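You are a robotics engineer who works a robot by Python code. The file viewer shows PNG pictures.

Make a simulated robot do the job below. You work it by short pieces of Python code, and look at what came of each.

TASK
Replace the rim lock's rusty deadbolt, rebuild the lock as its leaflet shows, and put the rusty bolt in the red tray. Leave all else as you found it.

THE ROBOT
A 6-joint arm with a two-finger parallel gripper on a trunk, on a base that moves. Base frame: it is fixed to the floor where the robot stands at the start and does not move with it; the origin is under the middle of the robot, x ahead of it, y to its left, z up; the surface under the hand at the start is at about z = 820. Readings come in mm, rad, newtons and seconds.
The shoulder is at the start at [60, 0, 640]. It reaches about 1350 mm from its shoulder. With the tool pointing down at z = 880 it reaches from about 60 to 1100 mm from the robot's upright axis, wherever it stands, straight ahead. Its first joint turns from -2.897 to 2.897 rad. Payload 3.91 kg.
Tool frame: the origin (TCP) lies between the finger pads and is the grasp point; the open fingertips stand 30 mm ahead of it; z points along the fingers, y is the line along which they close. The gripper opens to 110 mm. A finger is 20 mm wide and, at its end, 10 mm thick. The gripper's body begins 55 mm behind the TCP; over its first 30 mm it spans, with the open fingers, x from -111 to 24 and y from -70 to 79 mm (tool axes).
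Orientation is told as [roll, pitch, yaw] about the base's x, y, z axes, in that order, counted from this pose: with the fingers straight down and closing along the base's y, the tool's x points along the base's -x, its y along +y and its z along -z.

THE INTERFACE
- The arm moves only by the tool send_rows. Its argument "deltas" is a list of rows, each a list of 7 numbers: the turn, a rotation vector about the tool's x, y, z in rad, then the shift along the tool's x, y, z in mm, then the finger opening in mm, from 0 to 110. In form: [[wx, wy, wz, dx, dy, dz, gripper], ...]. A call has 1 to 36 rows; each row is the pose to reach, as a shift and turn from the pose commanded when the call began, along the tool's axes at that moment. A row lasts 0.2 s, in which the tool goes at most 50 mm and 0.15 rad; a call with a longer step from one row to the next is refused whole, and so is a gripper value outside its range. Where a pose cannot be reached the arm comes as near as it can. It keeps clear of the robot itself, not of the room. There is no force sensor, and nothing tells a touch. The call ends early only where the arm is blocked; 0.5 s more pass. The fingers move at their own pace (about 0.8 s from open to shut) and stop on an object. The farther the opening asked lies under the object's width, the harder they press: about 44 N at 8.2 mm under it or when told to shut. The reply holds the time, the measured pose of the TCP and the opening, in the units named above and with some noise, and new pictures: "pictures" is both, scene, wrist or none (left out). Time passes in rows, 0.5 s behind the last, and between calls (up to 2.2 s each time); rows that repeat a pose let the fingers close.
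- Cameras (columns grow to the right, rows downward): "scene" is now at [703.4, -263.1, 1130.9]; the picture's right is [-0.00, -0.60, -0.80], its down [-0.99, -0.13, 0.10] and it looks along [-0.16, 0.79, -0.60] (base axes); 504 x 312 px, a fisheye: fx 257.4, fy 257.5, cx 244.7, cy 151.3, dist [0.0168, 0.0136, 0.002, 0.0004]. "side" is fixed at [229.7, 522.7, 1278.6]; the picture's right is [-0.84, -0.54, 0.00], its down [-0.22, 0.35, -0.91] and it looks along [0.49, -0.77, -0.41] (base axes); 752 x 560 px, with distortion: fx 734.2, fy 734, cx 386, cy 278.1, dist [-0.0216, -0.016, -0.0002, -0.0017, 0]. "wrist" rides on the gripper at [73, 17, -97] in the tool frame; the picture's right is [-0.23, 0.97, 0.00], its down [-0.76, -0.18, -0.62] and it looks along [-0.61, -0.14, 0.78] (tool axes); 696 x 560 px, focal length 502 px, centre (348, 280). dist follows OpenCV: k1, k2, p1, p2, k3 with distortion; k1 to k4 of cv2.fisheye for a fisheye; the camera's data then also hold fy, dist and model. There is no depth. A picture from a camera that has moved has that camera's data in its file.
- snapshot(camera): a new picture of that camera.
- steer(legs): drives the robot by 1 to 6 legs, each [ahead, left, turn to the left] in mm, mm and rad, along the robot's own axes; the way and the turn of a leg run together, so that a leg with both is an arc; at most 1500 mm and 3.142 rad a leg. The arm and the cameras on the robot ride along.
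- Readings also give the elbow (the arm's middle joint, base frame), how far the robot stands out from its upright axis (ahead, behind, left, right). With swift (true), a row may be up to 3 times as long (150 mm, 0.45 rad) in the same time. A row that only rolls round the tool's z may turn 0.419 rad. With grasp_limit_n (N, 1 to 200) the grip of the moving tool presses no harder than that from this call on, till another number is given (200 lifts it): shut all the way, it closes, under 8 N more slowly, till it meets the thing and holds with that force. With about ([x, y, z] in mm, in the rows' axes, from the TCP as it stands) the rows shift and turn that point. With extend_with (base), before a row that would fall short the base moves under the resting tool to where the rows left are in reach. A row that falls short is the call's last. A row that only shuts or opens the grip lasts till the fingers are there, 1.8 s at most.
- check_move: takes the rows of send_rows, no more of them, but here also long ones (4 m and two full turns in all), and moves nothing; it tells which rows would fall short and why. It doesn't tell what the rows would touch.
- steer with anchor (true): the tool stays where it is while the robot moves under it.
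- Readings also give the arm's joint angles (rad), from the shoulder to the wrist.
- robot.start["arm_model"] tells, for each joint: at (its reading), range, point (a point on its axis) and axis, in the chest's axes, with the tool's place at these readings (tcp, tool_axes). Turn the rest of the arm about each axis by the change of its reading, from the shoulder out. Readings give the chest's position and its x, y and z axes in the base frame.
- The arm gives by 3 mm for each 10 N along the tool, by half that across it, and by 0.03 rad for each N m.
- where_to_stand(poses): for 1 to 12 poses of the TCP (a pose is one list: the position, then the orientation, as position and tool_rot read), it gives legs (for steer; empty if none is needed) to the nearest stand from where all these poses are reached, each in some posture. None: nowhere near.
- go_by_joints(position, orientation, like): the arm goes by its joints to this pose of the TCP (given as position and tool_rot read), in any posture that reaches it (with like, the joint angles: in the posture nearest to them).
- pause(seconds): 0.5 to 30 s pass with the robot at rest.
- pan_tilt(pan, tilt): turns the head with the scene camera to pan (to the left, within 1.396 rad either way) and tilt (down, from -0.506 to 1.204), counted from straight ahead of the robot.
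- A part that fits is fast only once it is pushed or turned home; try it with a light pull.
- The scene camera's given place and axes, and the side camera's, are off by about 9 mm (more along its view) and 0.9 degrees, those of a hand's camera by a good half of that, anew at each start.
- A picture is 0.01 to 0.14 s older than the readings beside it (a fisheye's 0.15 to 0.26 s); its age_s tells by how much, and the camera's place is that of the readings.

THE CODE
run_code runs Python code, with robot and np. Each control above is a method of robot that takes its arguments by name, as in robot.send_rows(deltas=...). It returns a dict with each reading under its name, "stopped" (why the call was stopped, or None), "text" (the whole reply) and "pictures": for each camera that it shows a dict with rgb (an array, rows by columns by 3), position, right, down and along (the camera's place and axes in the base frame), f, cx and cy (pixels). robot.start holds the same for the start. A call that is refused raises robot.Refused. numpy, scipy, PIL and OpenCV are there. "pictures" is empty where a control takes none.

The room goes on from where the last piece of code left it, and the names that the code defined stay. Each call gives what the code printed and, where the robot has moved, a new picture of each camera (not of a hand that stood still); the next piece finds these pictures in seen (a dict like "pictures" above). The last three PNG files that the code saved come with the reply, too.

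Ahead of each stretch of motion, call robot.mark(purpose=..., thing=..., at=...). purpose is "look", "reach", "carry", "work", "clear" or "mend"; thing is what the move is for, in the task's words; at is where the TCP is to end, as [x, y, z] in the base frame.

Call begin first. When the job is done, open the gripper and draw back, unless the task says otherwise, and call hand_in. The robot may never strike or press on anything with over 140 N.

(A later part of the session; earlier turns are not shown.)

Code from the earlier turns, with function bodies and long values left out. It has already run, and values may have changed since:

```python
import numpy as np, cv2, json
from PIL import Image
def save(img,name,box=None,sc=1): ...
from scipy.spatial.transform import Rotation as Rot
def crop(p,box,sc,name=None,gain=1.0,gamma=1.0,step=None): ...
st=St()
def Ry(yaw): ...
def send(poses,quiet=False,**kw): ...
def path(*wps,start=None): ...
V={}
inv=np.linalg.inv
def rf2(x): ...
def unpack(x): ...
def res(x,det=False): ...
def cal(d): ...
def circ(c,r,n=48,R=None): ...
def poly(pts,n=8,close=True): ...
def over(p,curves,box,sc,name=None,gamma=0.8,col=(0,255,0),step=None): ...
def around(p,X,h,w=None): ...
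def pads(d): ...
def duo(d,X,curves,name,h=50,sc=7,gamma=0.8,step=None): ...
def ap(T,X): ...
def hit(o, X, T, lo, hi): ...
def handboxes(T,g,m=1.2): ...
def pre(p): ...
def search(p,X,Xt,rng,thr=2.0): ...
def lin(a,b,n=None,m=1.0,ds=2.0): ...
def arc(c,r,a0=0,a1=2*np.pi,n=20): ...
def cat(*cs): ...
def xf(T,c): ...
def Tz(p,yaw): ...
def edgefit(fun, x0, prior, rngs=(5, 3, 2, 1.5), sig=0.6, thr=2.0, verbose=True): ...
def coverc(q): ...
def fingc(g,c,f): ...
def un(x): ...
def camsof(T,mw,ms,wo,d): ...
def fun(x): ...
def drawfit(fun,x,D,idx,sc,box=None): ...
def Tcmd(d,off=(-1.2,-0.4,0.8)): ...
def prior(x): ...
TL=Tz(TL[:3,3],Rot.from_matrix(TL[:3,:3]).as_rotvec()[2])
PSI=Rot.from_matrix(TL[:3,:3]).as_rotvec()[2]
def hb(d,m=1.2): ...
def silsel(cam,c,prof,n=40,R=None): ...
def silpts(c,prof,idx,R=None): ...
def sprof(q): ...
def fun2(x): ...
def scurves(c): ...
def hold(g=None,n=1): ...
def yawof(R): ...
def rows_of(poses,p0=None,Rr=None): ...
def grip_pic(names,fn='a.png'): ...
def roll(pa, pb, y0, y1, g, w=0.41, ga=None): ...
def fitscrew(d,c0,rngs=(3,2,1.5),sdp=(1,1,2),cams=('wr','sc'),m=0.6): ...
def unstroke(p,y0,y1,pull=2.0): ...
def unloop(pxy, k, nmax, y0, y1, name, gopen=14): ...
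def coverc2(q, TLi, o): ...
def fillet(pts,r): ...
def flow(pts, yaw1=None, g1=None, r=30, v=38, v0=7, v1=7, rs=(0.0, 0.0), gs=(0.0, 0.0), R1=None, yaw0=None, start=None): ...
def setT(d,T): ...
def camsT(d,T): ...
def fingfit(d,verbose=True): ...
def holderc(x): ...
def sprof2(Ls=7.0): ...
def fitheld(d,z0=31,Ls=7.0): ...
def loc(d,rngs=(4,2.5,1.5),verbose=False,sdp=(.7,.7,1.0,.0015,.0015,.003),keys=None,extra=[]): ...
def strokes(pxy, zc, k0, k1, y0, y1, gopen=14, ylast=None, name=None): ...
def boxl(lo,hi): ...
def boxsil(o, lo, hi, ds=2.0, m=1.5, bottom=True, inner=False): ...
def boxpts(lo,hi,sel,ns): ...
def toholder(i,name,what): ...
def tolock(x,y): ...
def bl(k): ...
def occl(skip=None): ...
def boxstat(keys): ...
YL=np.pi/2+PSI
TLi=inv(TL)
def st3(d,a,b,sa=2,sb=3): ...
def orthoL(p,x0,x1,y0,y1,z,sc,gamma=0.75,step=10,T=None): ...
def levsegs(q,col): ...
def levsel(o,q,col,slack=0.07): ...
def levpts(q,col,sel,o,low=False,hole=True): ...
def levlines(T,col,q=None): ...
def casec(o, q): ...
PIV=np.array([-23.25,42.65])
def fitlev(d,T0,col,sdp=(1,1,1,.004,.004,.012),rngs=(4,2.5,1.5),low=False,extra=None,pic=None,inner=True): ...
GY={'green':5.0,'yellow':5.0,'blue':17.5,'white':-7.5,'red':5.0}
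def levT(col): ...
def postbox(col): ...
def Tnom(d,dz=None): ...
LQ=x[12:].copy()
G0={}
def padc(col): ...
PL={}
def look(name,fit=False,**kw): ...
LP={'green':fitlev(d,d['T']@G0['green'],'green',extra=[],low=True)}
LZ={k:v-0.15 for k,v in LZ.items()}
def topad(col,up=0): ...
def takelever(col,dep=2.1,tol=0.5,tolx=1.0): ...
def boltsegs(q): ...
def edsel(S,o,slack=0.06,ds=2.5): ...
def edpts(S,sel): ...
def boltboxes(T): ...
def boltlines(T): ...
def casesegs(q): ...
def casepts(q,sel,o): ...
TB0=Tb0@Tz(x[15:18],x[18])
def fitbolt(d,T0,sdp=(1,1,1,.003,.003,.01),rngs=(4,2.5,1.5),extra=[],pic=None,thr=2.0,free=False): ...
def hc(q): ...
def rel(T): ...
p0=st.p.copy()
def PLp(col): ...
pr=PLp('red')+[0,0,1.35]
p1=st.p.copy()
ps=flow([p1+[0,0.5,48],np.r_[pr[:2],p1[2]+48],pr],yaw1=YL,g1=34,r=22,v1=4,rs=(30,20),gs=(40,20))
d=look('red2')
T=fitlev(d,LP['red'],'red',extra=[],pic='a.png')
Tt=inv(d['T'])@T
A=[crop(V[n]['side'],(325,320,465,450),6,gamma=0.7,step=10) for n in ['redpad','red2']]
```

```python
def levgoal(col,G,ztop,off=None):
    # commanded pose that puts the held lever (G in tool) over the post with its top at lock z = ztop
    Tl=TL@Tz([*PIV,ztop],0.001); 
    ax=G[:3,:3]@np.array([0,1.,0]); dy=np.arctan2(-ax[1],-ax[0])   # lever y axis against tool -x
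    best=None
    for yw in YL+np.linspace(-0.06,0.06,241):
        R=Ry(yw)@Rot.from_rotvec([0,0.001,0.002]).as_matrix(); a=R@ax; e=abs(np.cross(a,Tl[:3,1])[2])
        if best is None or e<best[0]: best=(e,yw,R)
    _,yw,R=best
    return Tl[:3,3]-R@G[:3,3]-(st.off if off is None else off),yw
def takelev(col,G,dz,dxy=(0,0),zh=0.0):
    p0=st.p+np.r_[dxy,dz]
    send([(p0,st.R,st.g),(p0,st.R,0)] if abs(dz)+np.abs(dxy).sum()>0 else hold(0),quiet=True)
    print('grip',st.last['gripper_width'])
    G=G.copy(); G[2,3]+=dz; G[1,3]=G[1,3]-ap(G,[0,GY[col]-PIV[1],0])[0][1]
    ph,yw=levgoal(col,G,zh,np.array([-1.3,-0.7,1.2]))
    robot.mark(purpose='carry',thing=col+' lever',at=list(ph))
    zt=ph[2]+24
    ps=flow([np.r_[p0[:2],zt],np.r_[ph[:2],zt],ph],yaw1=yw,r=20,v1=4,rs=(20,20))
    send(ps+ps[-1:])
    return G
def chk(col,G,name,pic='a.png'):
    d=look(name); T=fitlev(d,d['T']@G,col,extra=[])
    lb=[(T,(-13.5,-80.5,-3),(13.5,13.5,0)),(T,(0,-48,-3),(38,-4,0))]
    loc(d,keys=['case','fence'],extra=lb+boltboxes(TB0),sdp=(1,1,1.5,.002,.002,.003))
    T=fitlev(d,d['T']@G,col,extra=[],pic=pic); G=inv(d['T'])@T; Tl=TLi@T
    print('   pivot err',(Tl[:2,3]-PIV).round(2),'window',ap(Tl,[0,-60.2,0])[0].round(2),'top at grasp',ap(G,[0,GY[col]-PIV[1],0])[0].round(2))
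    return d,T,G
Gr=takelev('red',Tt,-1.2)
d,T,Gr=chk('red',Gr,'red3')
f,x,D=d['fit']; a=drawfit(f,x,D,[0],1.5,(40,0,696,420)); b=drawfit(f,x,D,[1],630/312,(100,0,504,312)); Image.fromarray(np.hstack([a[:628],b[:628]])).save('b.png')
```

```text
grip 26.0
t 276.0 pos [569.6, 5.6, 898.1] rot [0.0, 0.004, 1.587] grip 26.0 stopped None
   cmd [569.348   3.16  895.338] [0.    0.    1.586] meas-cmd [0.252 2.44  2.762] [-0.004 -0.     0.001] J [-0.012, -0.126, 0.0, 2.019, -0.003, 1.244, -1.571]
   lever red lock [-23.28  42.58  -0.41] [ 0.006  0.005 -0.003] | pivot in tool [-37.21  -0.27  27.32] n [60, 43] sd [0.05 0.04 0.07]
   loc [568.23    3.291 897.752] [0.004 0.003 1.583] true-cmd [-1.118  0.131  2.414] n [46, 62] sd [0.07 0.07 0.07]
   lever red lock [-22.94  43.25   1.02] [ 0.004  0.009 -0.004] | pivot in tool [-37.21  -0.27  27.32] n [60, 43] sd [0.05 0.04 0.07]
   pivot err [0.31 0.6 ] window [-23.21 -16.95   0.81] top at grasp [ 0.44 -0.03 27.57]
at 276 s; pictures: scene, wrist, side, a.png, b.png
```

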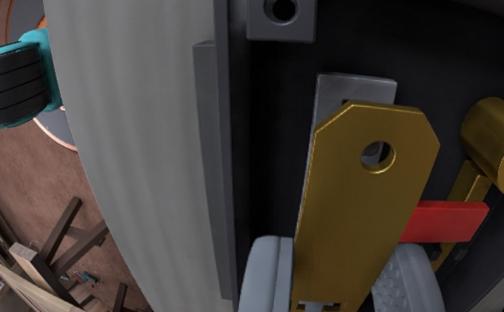

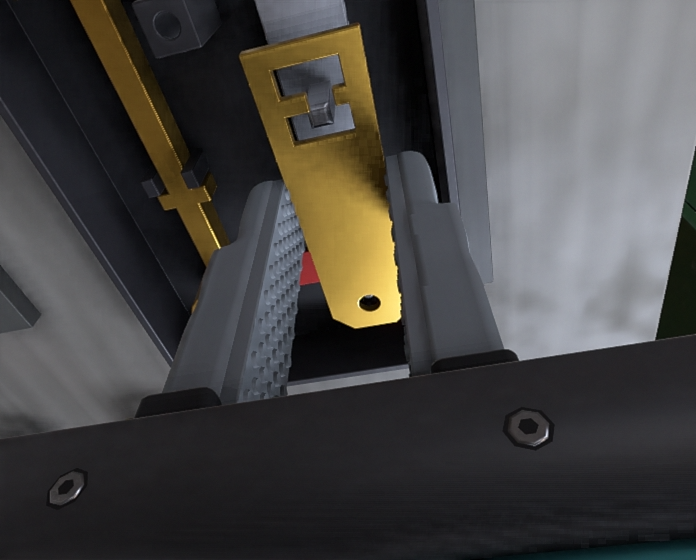

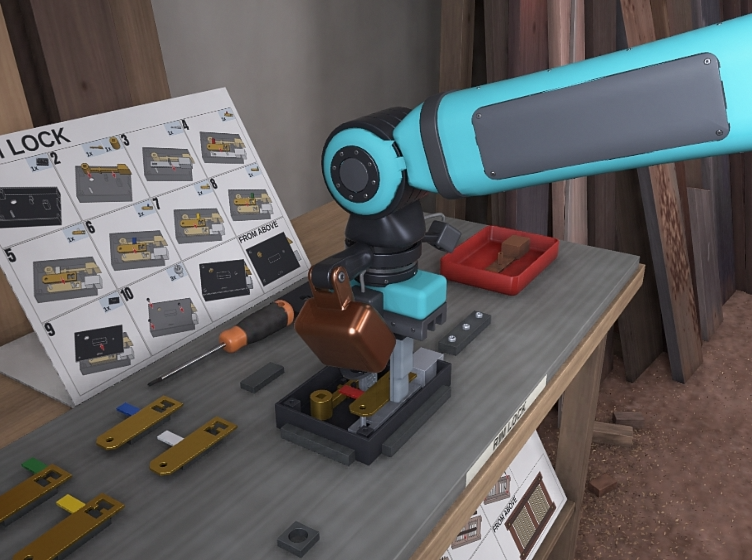

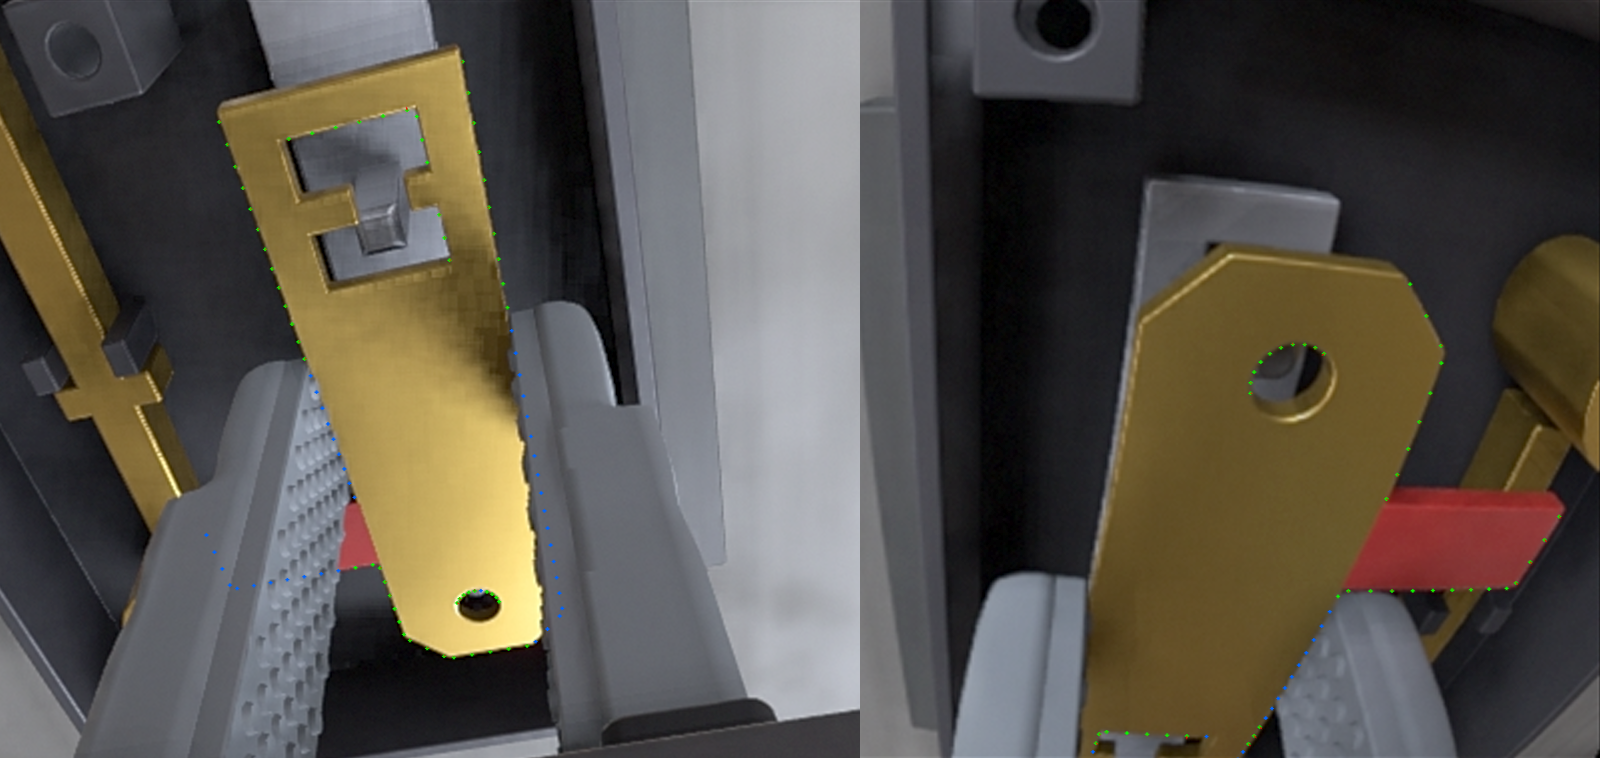

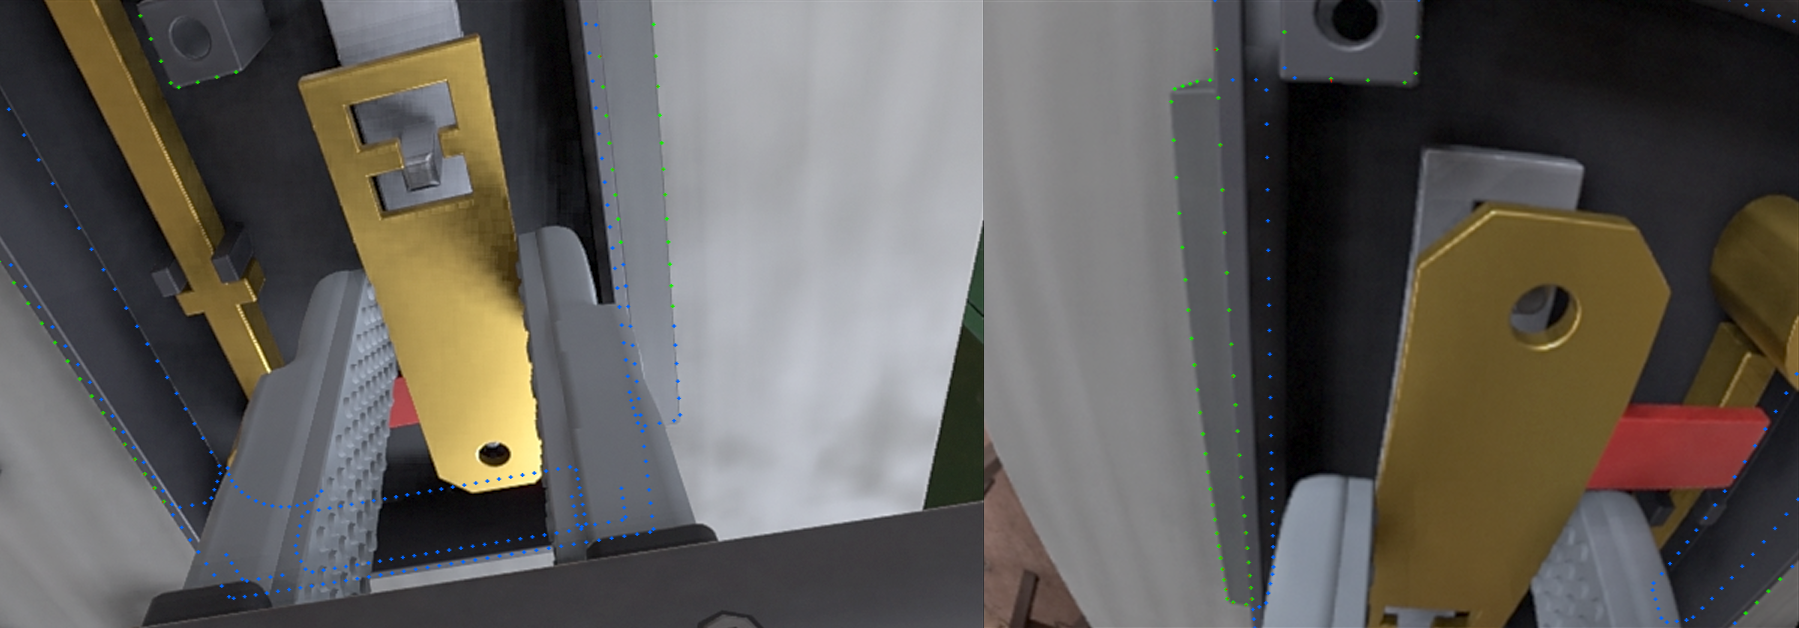

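```python
for col,n in [('red','red0'),('white','white0'),('blue','blue0'),('yellow','yellow0'),('yellow','yellow1'),('green','g0'),('green','g1')]:
    d=dict(V[n]); setT(d,Tnom(d)); G=G0[col]
    T=fitlev(d,d['T']@G,col,extra=postbox(col) if n[-1]=='0' else [])
    lb=[(T,(-13.5,-80.5,-3),(13.5,13.5,0)),(T,(0,-48,-3),(38,-4,0))]
    loc(d,keys=['case','fence'],extra=lb+boltboxes(TB0),sdp=(1,1,1.5,.002,.002,.003))
    T=fitlev(d,d['T']@G,col,extra=postbox(col) if n[-1]=='0' else []); Tl=TLi@T
    print(n,'pivot err',(Tl[:2,3]-PIV).round(2),'window',ap(Tl,[0,-60.2,0])[0].round(2))
d=V['red3']
cur_=[ap(TL,circ((*PIV,z),r)) for r,z in [(3,-8.5),(2.2,-6.6),(1,-5.8),(3,-12),(3,-16)]]+[ap(TB0,l) for l in boxl((-3,-3,-18.6),(3,3,-3))]
im=np.hstack([over(d['wr'],cur_,(280,60,370,150),8,gamma=0.8),over(d['sc'],cur_,(335,110,425,200),8,gamma=0.7)]); Image.fromarray(im).save('a.png')
```

```text
lever red lock [-23.51  43.28 -20.72] [ 0.005  0.003 -0.004] | pivot in tool [-38.    -0.06  27.13] n [84, 50] sd [0.04 0.04 0.06]
   loc [568.259   2.604 876.683] [0.004 0.001 1.581] true-cmd [-0.853 -0.467  1.836] n [35, 34] sd [0.03 0.04 0.05]
   lever red lock [-23.06  43.39 -19.8 ] [ 0.004  0.007 -0.002] | pivot in tool [-38.    -0.06  27.13] n [83, 52] sd [0.04 0.04 0.06]
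red0 pivot err [0.19 0.74] window [-23.15 -16.81 -20.05]
   lever white lock [-23.58  42.41 -17.02] [-0.002 -0.006 -0.02 ] | pivot in tool [-49.63  -1.17  28.46] n [85, 66] sd [0.04 0.04 0.07]
   loc [567.24   -9.377 880.508] [-0.001  0.003  1.579] true-cmd [-0.795  0.051  0.627] n [29, 33] sd [0.07 0.06 0.07]
   lever white lock [-22.83  43.01 -17.37] [-0.004 -0.008 -0.02 ] | pivot in tool [-49.62  -1.16  28.46] n [82, 64] sd [0.04 0.04 0.07]
white0 pivot err [0.42 0.36] window [-24.05 -17.18 -17.15]
   lever blue lock [-23.16  43.51 -14.81] [0.002 0.007 0.005] | pivot in tool [-25.73  -0.44  27.88] n [78, 32] sd [0.05 0.04 0.06]
   loc [568.185  14.93  883.437] [-0.001  0.004  1.582] true-cmd [-0.801 -0.641  1.94 ] n [37, 47] sd [0.04 0.04 0.05]
   lever blue lock [-22.48  43.37 -13.84] [-0.002  0.006  0.008] | pivot in tool [-25.73  -0.46  27.87] n [78, 29] sd [0.05 0.04 0.07]
blue0 pivot err [0.77 0.72] window [-22.01 -16.83 -13.74]
   lever yellow lock [-24.05  43.57 -11.4 ] [ 0.004  0.008 -0.004] | pivot in tool [-38.79   0.47  27.56] n [93, 41] sd [0.05 0.04 0.08]
   loc [568.376   1.177 886.627] [0.    0.002 1.583] true-cmd [-0.74  -1.394  2.03 ] n [43, 40] sd [0.06 0.06 0.06]
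   lever yellow lock [-23.48  42.7  -10.32] [0.003 0.007 0.001] | pivot in tool [-38.76   0.47  27.56] n [97, 40] sd [0.05 0.05 0.07]
yellow0 pivot err [-0.23  0.05] window [-23.45 -17.5  -10.49]
   lever yellow lock [-23.68  43.13   3.58] [ 0.002  0.012 -0.007] | pivot in tool [-38.36   0.1   27.43] n [68, 33] sd [0.05 0.03 0.07]
   loc [568.346   2.703 900.053] [-0.001  0.004  1.58 ] true-cmd [-0.77   0.132  0.606] n [50, 59] sd [0.08 0.07 0.07]
   lever yellow lock [-22.95  43.77   3.17] [-0.001  0.011 -0.006] | pivot in tool [-38.36   0.1   27.43] n [68, 33] sd [0.05 0.03 0.07]
yellow1 pivot err [0.3  1.12] window [-23.32 -16.43   3.23]
   lever green lock [-23.61  42.5   -8.6 ] [-0.002 -0.002 -0.004] | pivot in tool [-37.72   0.03  28.16] n [96, 43] sd [0.04 0.04 0.06]
   loc [568.082   2.687 889.849] [0.003 0.002 1.58 ] true-cmd [-1.034  0.116  1.851] n [33, 47] sd [0.09 0.06 0.06]
   lever green lock [-23.28  43.19  -7.66] [-0.002  0.002 -0.003] | pivot in tool [-37.72   0.03  28.15] n [93, 44] sd [0.04 0.03 0.06]
g0 pivot err [-0.03  0.54] window [-23.44 -17.01  -7.53]
   lever green lock [-23.56  42.26   5.99] [-0.005 -0.    -0.009] | pivot in tool [-37.48  -0.01  27.58] n [72, 14] sd [0.06 0.04 0.09]
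   loc [567.958   2.205 902.723] [-0.001 -0.     1.583] true-cmd [-1.159 -0.366  0.726] n [48, 34] sd [0.08 0.09 0.1 ]
   lever green lock [-23.35  42.52   5.86] [-0.004 -0.001 -0.006] | pivot in tool [-37.48  -0.01  27.58] n [72, 14] sd [0.06 0.04 0.09]
g1 pivot err [-0.1  -0.13] window [-23.68 -17.68   6.09]
at 276 s; pictures: a.png
```

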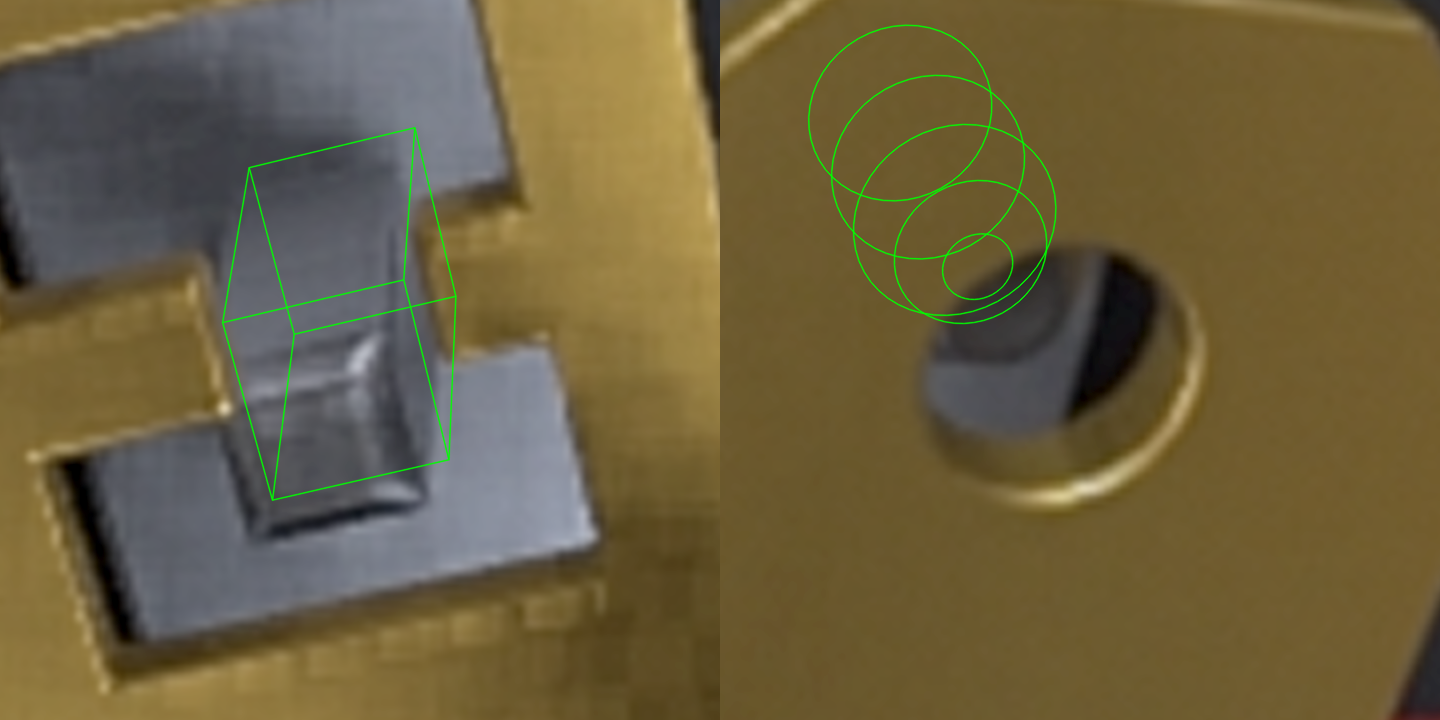

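```python
BIAS=np.array([0.22,0.48,0.9])
def lowerlev(col,T,press=0.7):
    Tl=TLi@T; e=Tl[:3,3]-np.r_[PIV,LZ[col]]-BIAS; ez=ap(Tl,[0,GY[col]-PIV[1],0])[0][2]-LZ[col]-BIAS[2]
    p0=st.p.copy(); dxy=-TL[:2,:2]@e[:2]; tot=ez+press
    print('corr',dxy,'down',tot)
    pe=p0+np.r_[dxy,-tot]
    robot.mark(purpose='carry',thing=col+' lever',at=list(pe))
    a=min(11,tot)
    ps=path((p0+np.r_[dxy,-2],None,None,dict(n=1)),(p0+np.r_[dxy,-a],None,None,dict(n=int(np.ceil((a-2)/2.4)))))
    if tot>a: ps+=path((pe,None,None,dict(n=int(np.ceil((tot-a)/3.5)))),start=ps[-1])
    send(ps)
Tl=TLi@T
lowerlev('red',d['T']@Gr)
d,T,G2=chk('red',Gr,'red4')
print(Gr[:3,3],G2[:3,3])
save(d['side']['rgb'],'c.png',box=(260,280,480,480),sc=4)
```

```text
corr [-0.086 -0.117] down 21.638448584608994
t 278.1 pos [568.4, 5.4, 877.7] rot [-0.002, 0.004, 1.587] grip 26.0 stopped None
   cmd [569.262   3.043 873.7  ] [0.    0.    1.586] meas-cmd [-0.862  2.357  4.   ] [-0.004 -0.002  0.001] J [-0.012, -0.117, 0.0, 2.049, -0.005, 1.206, -1.571]
   lever red lock [-23.4   42.33 -22.15] [ 0.004  0.003 -0.003] | pivot in tool [-37.08  -0.23  27.42] n [60, 42] sd [0.06 0.05 0.08]
   loc [567.283   2.377 873.17 ] [-0.     0.002  1.582] true-cmd [-1.979 -0.665 -0.529] n [15, 17] sd [0.04 0.07 0.13]
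   lever red lock [-23.8   42.25 -23.6 ] [ 0.004  0.003 -0.005] | pivot in tool [-37.08  -0.23  27.42] n [60, 42] sd [0.06 0.05 0.08]
   pivot err [-0.55 -0.4 ] window [-24.1  -17.94 -23.83] top at grasp [ 0.57  0.01 27.62]
[-37.212  -0.269  27.316] [-37.082  -0.23   27.416]
at 278 s; pictures: scene, wrist, side, a.png, c.png
```

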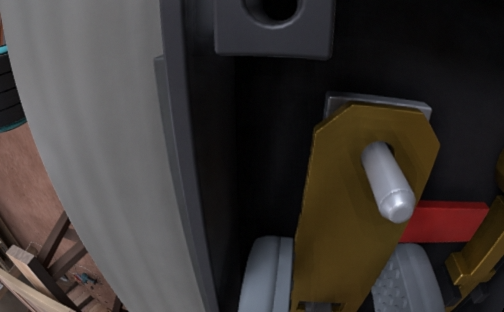

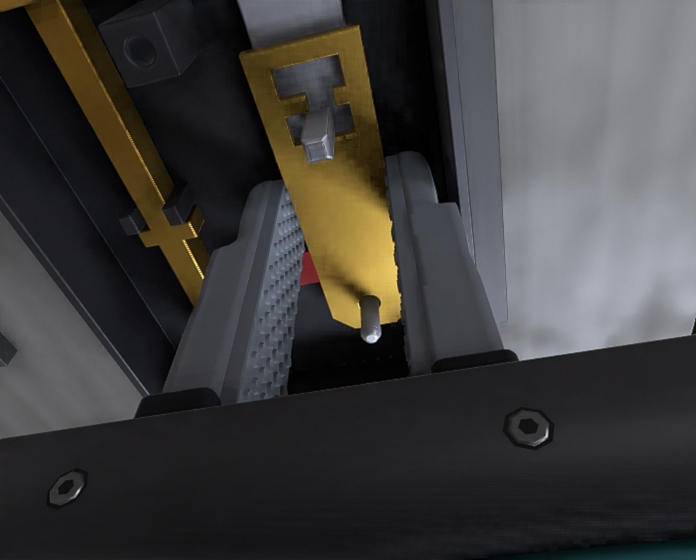

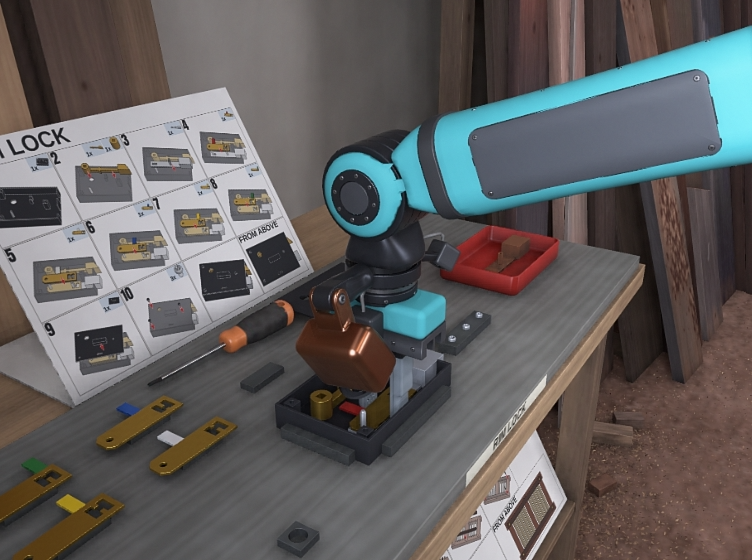

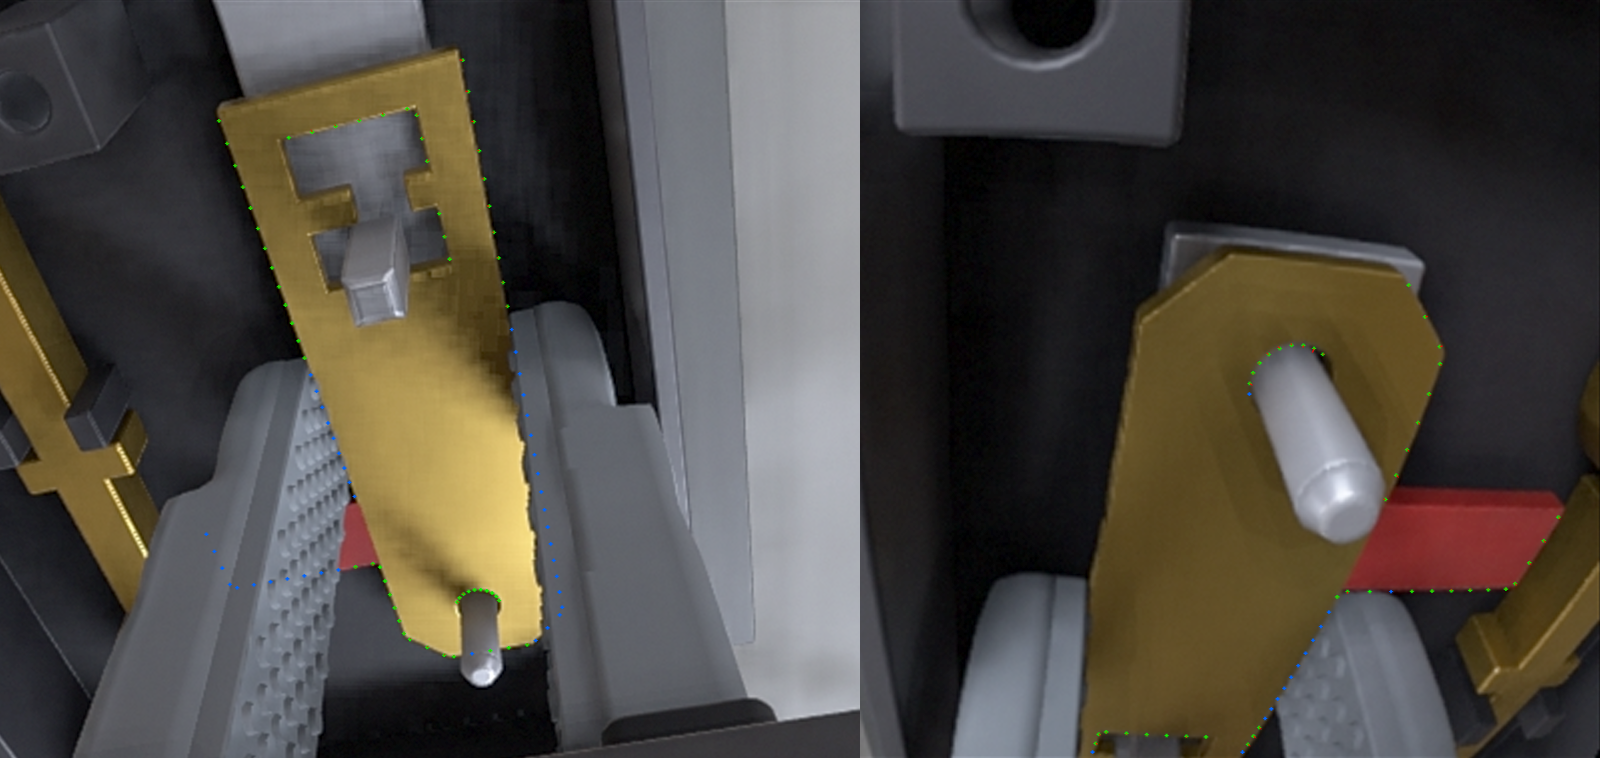

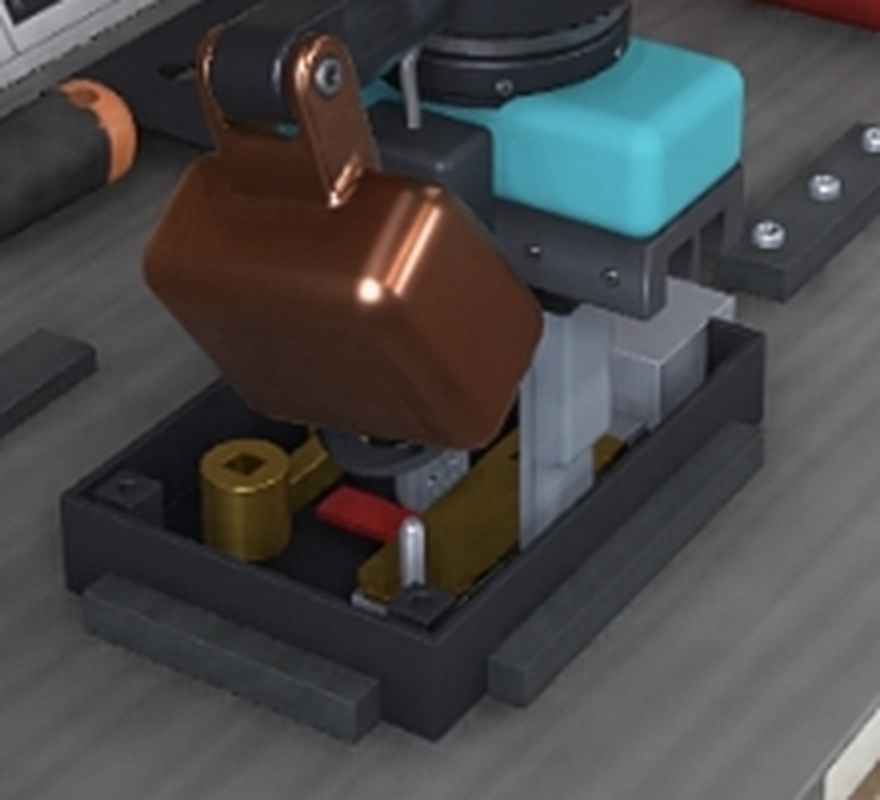

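```python
d=V['red4']; T0=Tnom(d); T0[2,3]+=2.0; setT(d,T0)
T=fitlev(d,d['T']@Gr,'red',extra=postbox('red'))
lb=[(T,(-13.5,-80.5,-3),(13.5,13.5,0)),(T,(0,-48,-3),(38,-4,0))]
loc(d,keys=['case','fence'],extra=lb+boltboxes(TB0),sdp=(1,1,1.5,.002,.002,.003))
T=fitlev(d,d['T']@Gr,'red',extra=postbox('red'))
A=[crop(V[n]['scene'],(200,0,504,312),2.7,gamma=0.7,step=20) for n in ['red0','red4']]
Image.fromarray(np.hstack(A)).save('a.png')
A=[crop(V[n]['side'],(325,370,425,450),8,gamma=0.7,step=10) for n in ['red0','red4']]
Image.fromarray(np.hstack(A)).save('b.png')
A=[crop(V[n]['wrist'],(100,0,520,380),2,gamma=0.7,step=20) for n in ['red0','red4']]
Image.fromarray(np.hstack(A)).save('c.png')
```

```text
lever red lock [-23.41  42.24 -20.07] [ 0.006  0.004 -0.002] | pivot in tool [-36.99  -0.22  27.34] n [58, 38] sd [0.06 0.05 0.08]
   loc [568.341   3.042 877.569] [0.004 0.003 1.584] true-cmd [-0.921 -0.001  3.869] n [41, 40] sd [0.04 0.04 0.05]
   lever red lock [-22.86  42.82 -19.25] [ 0.003  0.008 -0.004] | pivot in tool [-37.04  -0.28  27.41] n [56, 41] sd [0.06 0.05 0.08]
at 278 s; pictures: a.png, b.png, c.png
```

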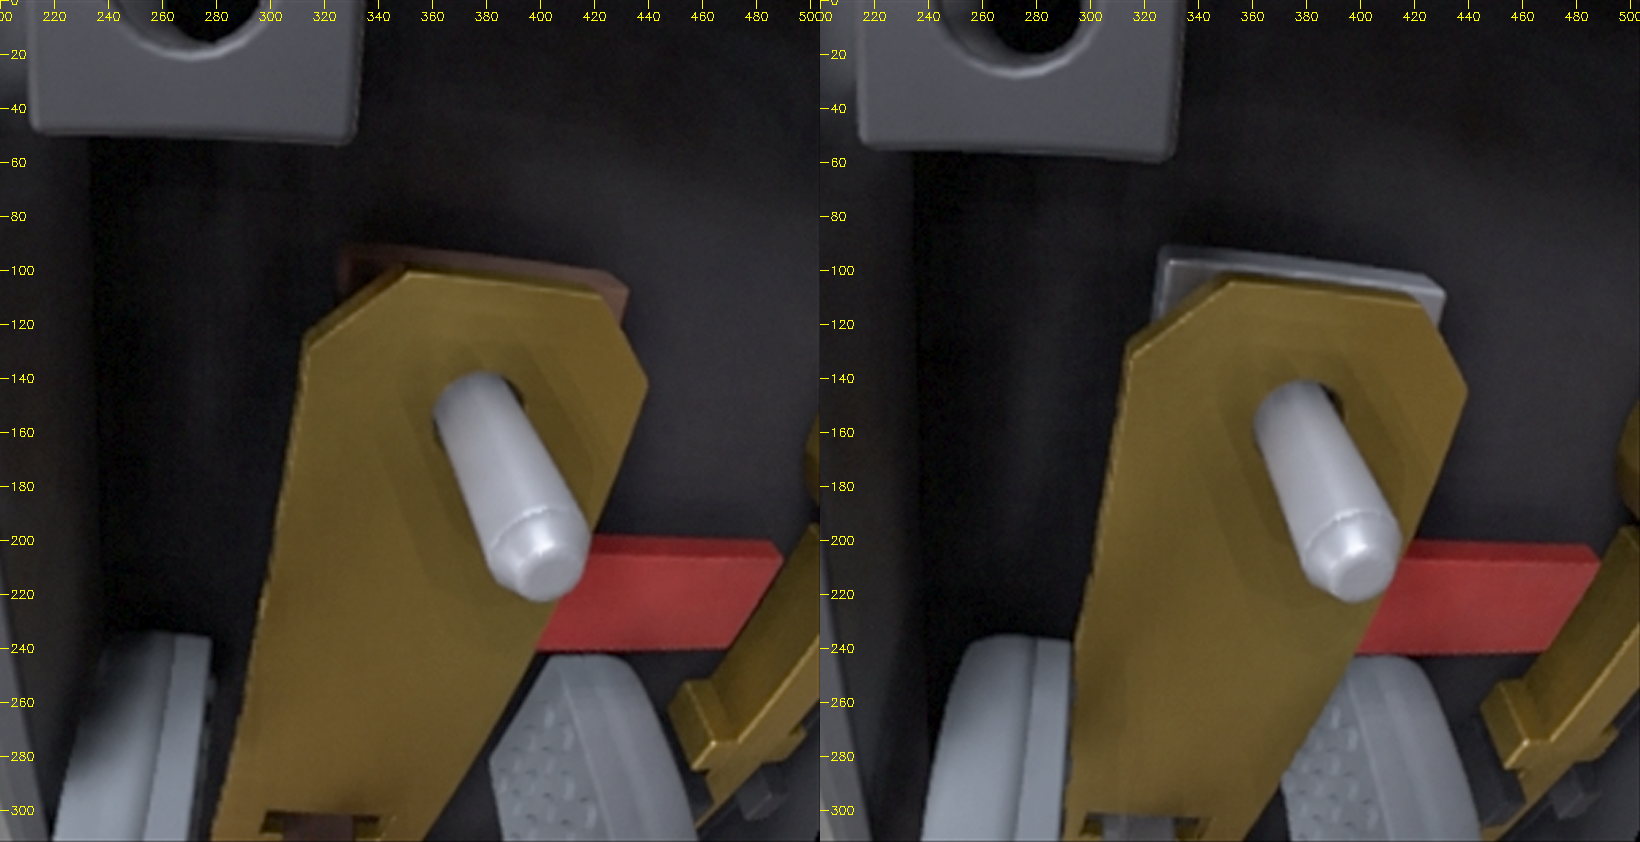

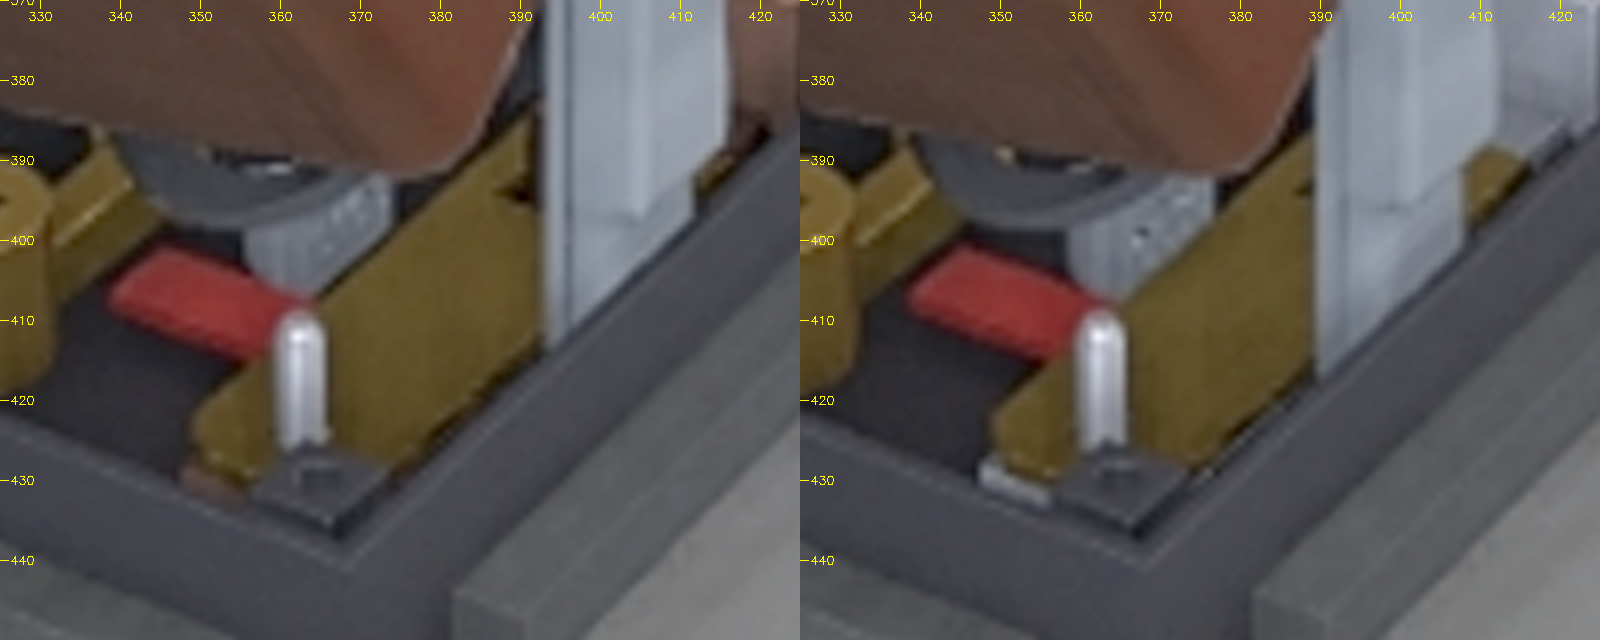

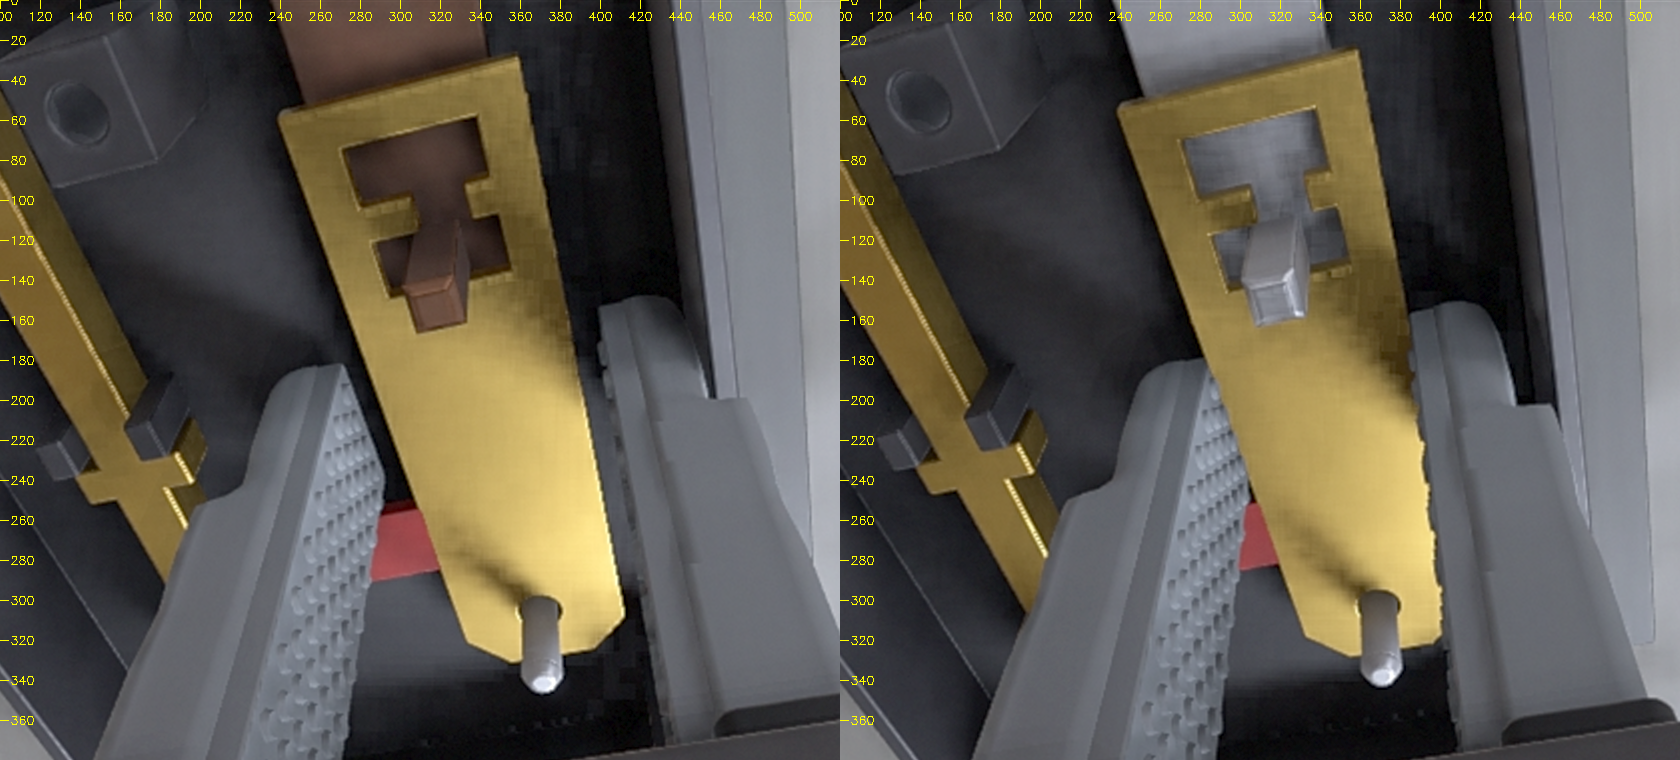

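```python
def nextlev(prev,col,zc,up=1.2):
    robot.mark(purpose='clear',thing=prev+' lever',at=list(st.p+[0,0,35]))
    p0=st.p+[0,0,up]
    send([(p0,st.R,32.5)],quiet=True) if up==0 else send([(p0,st.R,32.5)]*2,quiet=True)
    Tl=LP[col]; yw=PSI+np.pi/2+Rot.from_matrix((TLi@Tl)[:3,:3]).as_rotvec()[2]+0.002
    pr=np.r_[PLp(col)[:2],zc]
    robot.mark(purpose='reach',thing=col+' lever',at=list(pr))
    zt=920
    ps=flow([np.r_[p0[:2],zt],np.r_[pr[:2],zt-8],pr],yaw1=yw,g1=34,r=20,v1=4,rs=(30,20),gs=(40,20))
    send(ps+ps[-1:])
    d=look(col+'2'); T=fitlev(d,LP[col],col,extra=[],pic='a.png'); Tt=inv(d['T'])@T; print('top at grasp',ap(Tt,[0,GY[col]-PIV[1],0])[0].round(2),'yaw in tool',Tt[:3,:3]@[0,1,0])
    A=[crop(V[n]['side'],(325,320,465,450),6,gamma=0.7,step=10) for n in [{'red':'whitepad','white':'bluepad','blue':'yellowpad','yellow':'greenpad'}[prev],col+'2']]
    Image.fromarray(np.hstack(A)).save('b.png')
    return Tt
Tt=nextlev('red','white',876.6)
```

```text
t 281.9 pos [681.8, 141.6, 878.2] rot [0.002, 0.002, 1.564] grip 32.8 stopped None
   cmd [683.399 137.557 876.6  ] [0.    0.    1.562] meas-cmd [-1.599  4.043  1.6  ] [-0.002  0.002  0.002] J [-0.222, 0.096, 0.0, 1.815, -0.002, 1.229, -1.344]
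   lever white lock [ 93.76 187.8  -20.06] [-0.001 -0.001 -0.024] | pivot in tool [-49.22  -0.76  28.21] n [89, 67] sd [0.04 0.03 0.06]
top at grasp [ 0.93 -0.58 28.21] yaw in tool [-1.    -0.004 -0.   ]
at 282 s; pictures: scene, wrist, side, a.png, b.png
```

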